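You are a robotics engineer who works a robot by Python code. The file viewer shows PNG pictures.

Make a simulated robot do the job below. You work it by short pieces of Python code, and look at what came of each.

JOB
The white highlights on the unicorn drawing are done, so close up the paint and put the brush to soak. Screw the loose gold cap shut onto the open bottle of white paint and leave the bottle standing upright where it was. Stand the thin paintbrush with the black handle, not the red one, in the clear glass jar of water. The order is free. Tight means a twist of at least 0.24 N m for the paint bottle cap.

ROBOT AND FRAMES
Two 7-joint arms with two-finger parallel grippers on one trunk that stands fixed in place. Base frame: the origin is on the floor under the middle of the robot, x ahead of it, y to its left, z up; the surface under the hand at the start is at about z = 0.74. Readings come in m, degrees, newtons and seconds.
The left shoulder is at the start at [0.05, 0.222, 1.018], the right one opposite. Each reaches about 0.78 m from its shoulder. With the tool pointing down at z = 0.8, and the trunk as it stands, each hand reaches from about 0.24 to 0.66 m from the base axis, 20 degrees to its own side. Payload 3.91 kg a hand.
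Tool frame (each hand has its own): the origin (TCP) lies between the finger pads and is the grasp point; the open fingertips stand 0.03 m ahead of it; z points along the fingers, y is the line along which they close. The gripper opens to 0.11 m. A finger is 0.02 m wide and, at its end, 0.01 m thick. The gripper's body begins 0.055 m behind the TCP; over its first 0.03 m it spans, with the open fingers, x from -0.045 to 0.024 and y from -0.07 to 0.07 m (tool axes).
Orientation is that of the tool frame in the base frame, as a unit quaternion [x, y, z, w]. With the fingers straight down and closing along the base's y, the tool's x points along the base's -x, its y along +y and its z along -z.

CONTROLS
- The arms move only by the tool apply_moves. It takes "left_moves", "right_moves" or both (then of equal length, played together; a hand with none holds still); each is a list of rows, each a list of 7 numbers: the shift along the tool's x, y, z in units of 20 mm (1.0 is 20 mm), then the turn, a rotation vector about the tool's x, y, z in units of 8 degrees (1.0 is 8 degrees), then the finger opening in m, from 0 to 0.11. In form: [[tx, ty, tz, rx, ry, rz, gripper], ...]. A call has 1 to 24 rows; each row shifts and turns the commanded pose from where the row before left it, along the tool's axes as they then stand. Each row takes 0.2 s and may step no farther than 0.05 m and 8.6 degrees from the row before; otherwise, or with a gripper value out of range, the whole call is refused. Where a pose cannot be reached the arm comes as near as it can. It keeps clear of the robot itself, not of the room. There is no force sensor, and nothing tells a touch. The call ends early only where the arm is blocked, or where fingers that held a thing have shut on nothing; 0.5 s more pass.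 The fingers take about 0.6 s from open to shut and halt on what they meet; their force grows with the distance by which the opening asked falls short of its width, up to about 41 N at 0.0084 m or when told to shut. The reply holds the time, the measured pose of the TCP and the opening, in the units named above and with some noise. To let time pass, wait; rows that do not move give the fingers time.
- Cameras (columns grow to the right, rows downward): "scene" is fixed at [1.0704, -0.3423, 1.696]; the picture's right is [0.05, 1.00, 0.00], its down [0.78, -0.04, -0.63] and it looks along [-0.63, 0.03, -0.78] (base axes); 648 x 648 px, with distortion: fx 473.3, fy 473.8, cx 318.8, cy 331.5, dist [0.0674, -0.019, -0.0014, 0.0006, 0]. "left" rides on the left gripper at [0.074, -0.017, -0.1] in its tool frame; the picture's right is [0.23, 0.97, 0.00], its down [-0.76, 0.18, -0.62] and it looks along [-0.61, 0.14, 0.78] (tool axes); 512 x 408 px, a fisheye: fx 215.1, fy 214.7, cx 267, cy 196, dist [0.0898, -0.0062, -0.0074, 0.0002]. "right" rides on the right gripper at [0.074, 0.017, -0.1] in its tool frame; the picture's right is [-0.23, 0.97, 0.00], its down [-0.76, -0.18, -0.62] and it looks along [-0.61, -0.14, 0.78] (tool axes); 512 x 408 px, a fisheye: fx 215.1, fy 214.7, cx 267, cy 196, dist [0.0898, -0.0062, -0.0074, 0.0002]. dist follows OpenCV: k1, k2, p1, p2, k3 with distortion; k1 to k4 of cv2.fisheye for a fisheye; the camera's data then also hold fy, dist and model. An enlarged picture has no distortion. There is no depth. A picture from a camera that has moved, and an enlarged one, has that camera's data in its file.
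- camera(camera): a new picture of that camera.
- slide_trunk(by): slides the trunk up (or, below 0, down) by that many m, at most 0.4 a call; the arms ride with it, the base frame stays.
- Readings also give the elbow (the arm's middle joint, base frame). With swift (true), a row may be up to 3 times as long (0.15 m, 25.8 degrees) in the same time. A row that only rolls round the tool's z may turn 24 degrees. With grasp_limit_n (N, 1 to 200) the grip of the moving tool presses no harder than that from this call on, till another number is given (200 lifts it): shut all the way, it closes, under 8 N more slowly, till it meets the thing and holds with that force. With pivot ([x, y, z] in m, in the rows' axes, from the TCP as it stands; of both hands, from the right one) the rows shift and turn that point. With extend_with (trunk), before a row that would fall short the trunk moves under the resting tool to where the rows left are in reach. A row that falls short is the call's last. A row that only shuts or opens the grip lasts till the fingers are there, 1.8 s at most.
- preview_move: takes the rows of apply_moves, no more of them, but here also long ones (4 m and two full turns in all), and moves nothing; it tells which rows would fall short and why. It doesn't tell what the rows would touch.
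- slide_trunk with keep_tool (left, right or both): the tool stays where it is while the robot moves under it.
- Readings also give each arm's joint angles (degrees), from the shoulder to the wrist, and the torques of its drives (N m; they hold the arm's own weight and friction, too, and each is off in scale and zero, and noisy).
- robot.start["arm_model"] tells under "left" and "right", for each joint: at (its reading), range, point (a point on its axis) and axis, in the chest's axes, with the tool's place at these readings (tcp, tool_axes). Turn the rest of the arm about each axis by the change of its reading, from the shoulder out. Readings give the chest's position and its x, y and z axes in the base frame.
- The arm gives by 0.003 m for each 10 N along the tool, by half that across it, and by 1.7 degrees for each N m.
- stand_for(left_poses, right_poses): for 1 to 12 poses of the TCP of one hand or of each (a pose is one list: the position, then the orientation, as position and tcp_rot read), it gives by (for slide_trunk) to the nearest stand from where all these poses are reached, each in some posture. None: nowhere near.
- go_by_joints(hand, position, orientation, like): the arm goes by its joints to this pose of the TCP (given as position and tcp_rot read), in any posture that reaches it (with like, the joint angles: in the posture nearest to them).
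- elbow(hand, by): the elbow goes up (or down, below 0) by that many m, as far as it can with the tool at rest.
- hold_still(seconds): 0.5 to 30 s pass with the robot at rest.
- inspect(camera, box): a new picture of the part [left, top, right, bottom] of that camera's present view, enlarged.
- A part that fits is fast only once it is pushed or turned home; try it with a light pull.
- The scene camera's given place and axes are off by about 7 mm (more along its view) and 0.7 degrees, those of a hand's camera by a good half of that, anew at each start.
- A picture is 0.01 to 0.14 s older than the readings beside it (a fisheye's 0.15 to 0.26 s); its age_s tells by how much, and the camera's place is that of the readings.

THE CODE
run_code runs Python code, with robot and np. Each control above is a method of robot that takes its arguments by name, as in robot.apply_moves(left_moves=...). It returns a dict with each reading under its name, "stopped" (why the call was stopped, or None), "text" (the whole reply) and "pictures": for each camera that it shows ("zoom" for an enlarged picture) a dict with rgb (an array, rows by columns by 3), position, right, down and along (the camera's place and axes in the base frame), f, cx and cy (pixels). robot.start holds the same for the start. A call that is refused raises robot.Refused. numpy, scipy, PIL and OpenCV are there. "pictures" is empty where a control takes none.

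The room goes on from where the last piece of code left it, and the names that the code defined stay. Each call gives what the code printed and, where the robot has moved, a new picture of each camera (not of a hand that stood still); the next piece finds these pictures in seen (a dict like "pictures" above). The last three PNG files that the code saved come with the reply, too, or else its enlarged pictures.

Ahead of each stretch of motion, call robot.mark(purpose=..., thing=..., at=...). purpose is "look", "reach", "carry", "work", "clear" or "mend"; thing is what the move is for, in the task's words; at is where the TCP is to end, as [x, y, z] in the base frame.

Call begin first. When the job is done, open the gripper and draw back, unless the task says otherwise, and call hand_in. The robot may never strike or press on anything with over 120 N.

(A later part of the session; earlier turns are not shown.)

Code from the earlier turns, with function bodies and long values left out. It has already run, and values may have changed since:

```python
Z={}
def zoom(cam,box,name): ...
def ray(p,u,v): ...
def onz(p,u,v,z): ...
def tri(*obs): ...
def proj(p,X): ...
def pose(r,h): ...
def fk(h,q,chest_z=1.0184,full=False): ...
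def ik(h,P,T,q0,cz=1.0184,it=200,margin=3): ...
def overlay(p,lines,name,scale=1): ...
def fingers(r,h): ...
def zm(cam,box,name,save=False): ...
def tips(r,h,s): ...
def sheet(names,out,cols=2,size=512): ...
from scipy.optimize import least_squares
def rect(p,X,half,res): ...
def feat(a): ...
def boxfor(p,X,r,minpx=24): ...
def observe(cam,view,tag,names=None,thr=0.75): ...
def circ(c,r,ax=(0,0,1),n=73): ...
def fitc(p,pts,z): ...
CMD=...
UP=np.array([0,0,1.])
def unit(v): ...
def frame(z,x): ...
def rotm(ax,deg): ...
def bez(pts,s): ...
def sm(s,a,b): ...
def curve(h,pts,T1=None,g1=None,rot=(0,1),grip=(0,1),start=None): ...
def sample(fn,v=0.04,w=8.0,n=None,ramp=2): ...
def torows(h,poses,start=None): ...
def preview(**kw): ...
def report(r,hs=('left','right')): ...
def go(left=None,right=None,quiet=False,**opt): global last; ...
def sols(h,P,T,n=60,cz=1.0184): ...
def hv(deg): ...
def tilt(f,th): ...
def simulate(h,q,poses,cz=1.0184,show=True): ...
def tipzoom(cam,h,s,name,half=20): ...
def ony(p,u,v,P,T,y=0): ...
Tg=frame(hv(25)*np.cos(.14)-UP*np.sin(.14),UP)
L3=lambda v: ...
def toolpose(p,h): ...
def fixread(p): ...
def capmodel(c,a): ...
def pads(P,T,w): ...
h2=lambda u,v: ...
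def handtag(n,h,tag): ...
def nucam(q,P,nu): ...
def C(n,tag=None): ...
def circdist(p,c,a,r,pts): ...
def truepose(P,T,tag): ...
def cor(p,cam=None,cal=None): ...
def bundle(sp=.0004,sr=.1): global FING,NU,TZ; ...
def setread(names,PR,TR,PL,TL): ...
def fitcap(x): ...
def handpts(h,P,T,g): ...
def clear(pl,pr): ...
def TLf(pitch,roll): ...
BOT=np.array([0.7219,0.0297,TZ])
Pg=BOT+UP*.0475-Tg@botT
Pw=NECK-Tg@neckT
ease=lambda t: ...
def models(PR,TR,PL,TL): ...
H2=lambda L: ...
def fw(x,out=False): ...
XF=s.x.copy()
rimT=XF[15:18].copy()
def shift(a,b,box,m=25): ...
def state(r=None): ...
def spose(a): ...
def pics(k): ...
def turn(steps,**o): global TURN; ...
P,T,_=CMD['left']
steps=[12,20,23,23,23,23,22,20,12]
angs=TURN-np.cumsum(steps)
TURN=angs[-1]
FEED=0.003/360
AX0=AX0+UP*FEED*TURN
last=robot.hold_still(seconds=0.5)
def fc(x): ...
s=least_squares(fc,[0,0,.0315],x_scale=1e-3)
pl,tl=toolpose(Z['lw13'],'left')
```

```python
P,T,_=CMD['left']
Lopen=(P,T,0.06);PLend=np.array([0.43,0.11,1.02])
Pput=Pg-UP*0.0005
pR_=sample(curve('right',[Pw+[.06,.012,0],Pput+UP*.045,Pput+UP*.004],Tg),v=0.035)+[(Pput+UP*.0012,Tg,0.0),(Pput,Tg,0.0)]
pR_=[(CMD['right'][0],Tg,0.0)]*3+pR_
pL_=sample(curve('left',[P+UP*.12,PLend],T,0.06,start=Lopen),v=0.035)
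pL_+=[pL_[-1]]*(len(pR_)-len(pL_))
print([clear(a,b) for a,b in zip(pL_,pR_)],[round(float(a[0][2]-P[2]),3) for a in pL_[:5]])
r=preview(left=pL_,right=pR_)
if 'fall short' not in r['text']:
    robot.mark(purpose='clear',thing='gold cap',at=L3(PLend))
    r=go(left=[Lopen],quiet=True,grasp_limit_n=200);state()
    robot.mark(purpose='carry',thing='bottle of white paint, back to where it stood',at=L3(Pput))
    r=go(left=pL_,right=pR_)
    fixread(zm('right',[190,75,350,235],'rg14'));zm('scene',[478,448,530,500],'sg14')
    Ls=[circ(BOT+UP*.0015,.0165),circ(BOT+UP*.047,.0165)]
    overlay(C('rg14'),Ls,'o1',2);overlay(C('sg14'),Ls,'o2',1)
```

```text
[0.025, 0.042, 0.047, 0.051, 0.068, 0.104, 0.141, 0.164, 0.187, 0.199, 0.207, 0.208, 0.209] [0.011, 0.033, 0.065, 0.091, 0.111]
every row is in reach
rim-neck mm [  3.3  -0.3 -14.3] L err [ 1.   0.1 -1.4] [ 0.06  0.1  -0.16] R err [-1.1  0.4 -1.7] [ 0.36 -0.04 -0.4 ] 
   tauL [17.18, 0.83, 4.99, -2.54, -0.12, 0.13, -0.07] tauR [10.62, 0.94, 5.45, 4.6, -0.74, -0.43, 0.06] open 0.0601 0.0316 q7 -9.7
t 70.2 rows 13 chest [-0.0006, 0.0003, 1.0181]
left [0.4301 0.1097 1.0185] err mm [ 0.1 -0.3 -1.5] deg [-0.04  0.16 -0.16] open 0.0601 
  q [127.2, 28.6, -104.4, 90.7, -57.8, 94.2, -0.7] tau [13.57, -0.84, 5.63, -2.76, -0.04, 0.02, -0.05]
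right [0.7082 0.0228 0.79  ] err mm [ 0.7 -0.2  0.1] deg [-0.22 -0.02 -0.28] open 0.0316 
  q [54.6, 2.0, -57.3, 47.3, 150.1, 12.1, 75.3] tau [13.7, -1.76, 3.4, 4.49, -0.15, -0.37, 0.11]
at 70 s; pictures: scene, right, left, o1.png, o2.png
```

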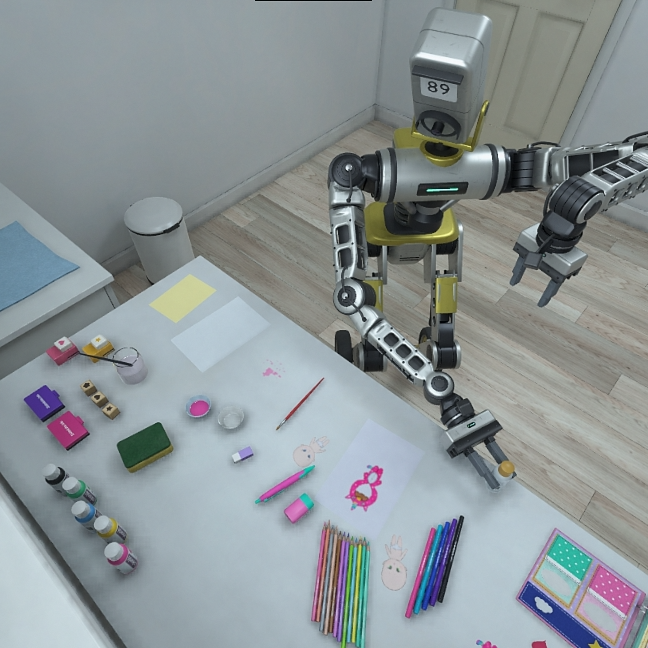

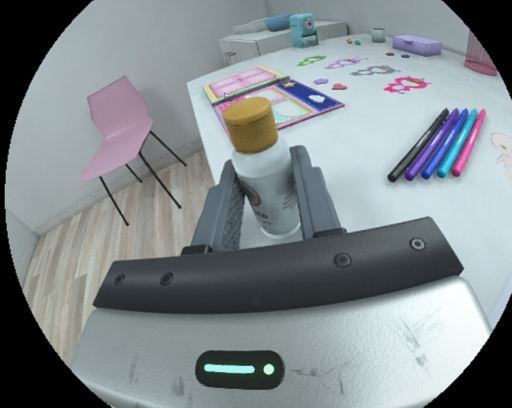

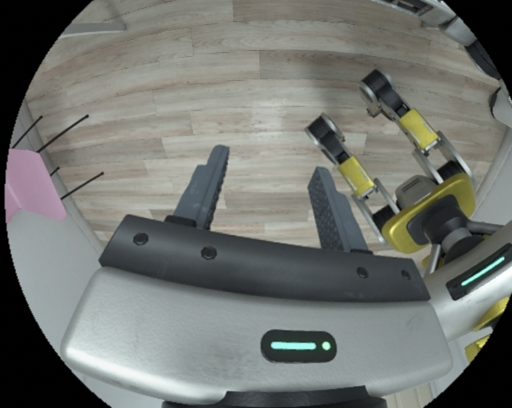

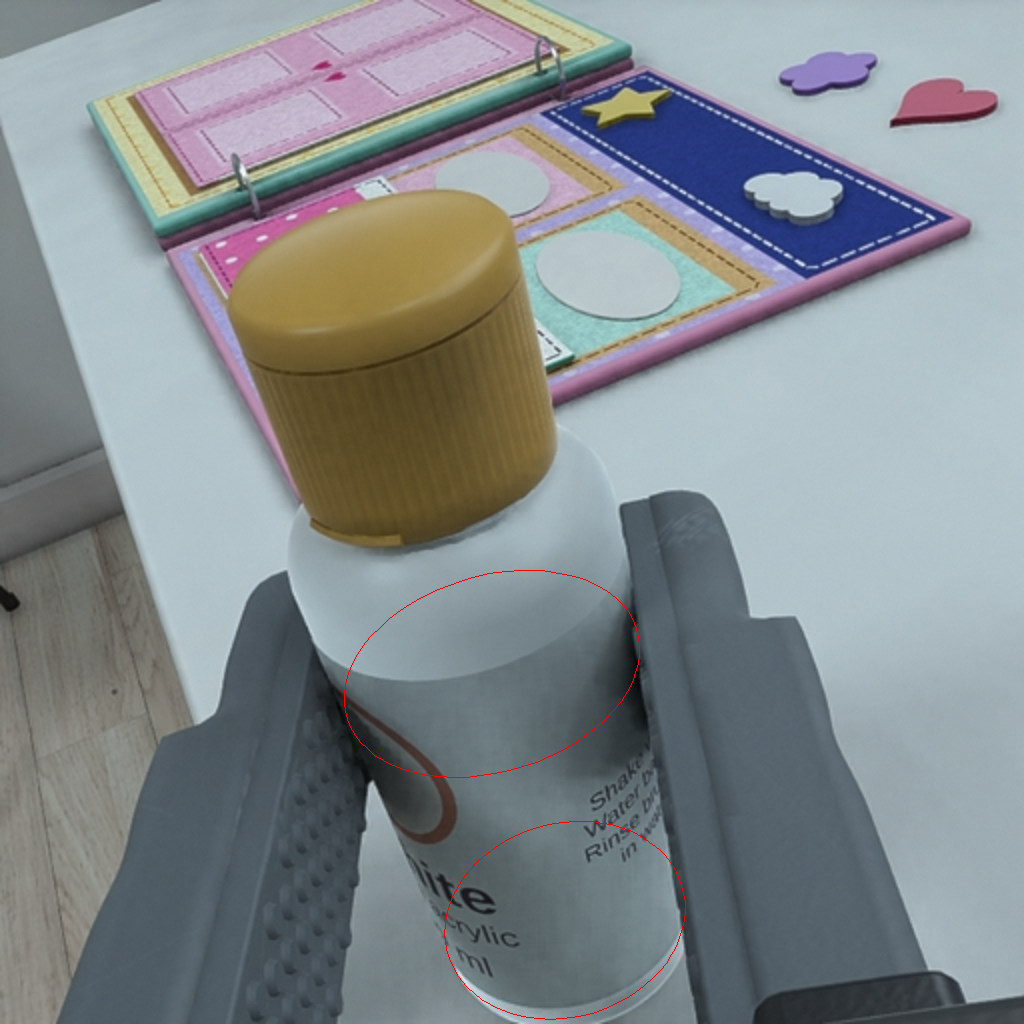

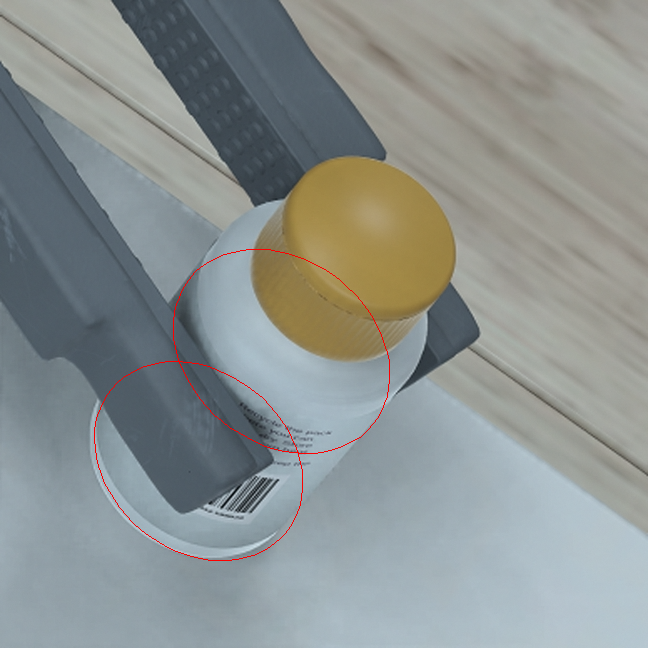

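```python
Rend=Pput-hv(25)*0.17+UP*0.08
Ro=(Pput,Tg,0.075)
pa=sample(curve('right',[Pput-hv(25)*.09+UP*.012,Rend],Tg,0.075,start=Ro),v=0.035)
r=preview(right=[Ro]+pa)
if 'fall short' not in r['text']:
    robot.mark(purpose='clear',thing='bottle of white paint',at=L3(Rend))
    go(right=[Ro]+pa)
zm('scene',[470,440,535,505],'fin1',True);zm('scene',[65,310,165,410],'fin2',True)
zm('scene',[255,365,395,535],'fin3',True)
```

```text
every row is in reach
t 72.7 rows 9 chest [-0.0005, 0.0003, 1.0176]
right [ 0.5529 -0.0504  0.8688] err mm [-0.6 -1.6 -1.1] deg [-0.1  -0.21  0.  ] open 0.0754 
  q [82.8, 37.9, -105.3, 110.6, 164.2, 49.8, 104.5] tau [12.15, 0.51, 6.47, 1.43, -0.57, 0.26, 0.03]
at 73 s; pictures: scene, right, fin1.png, fin2.png, fin3.png
```

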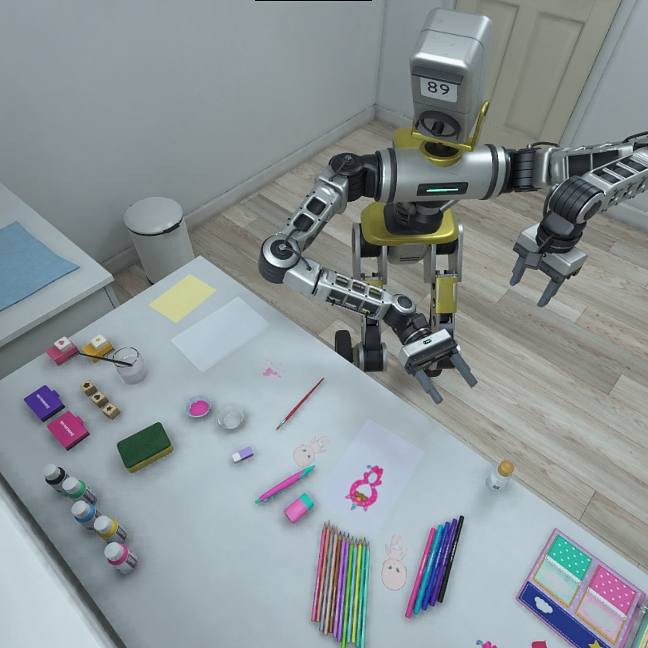

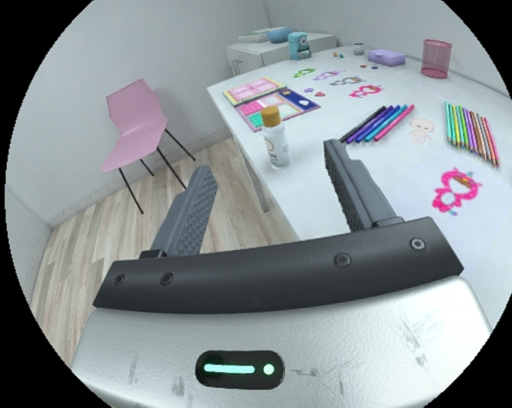

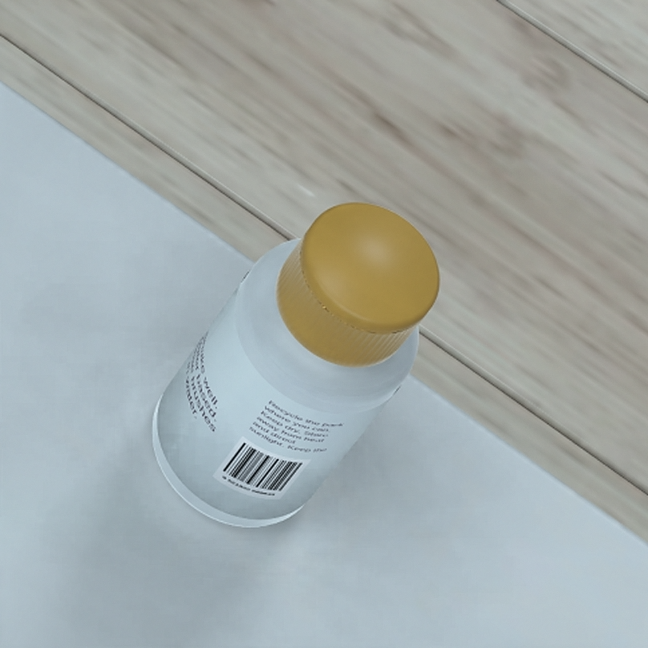

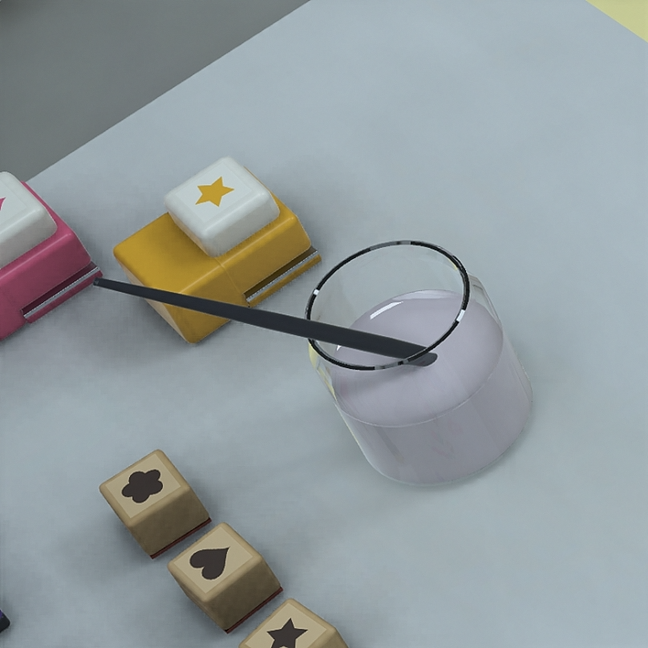

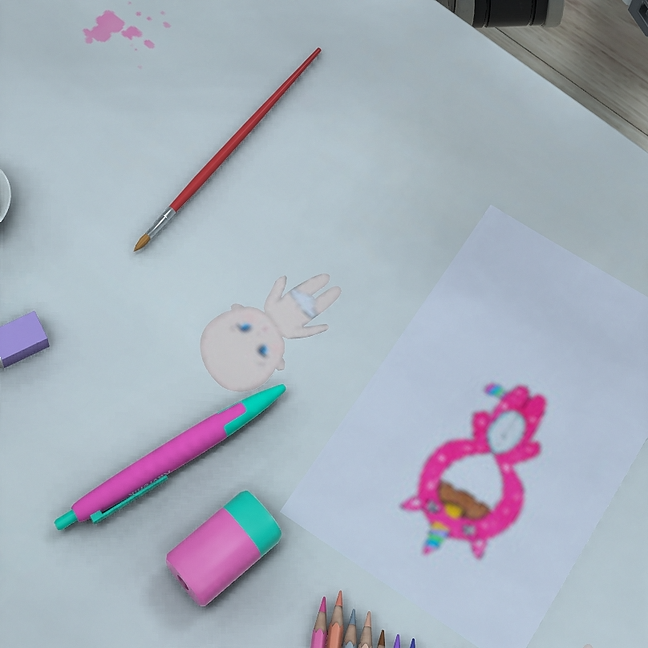

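Request:
hand_in()

```text
Handed in.
```

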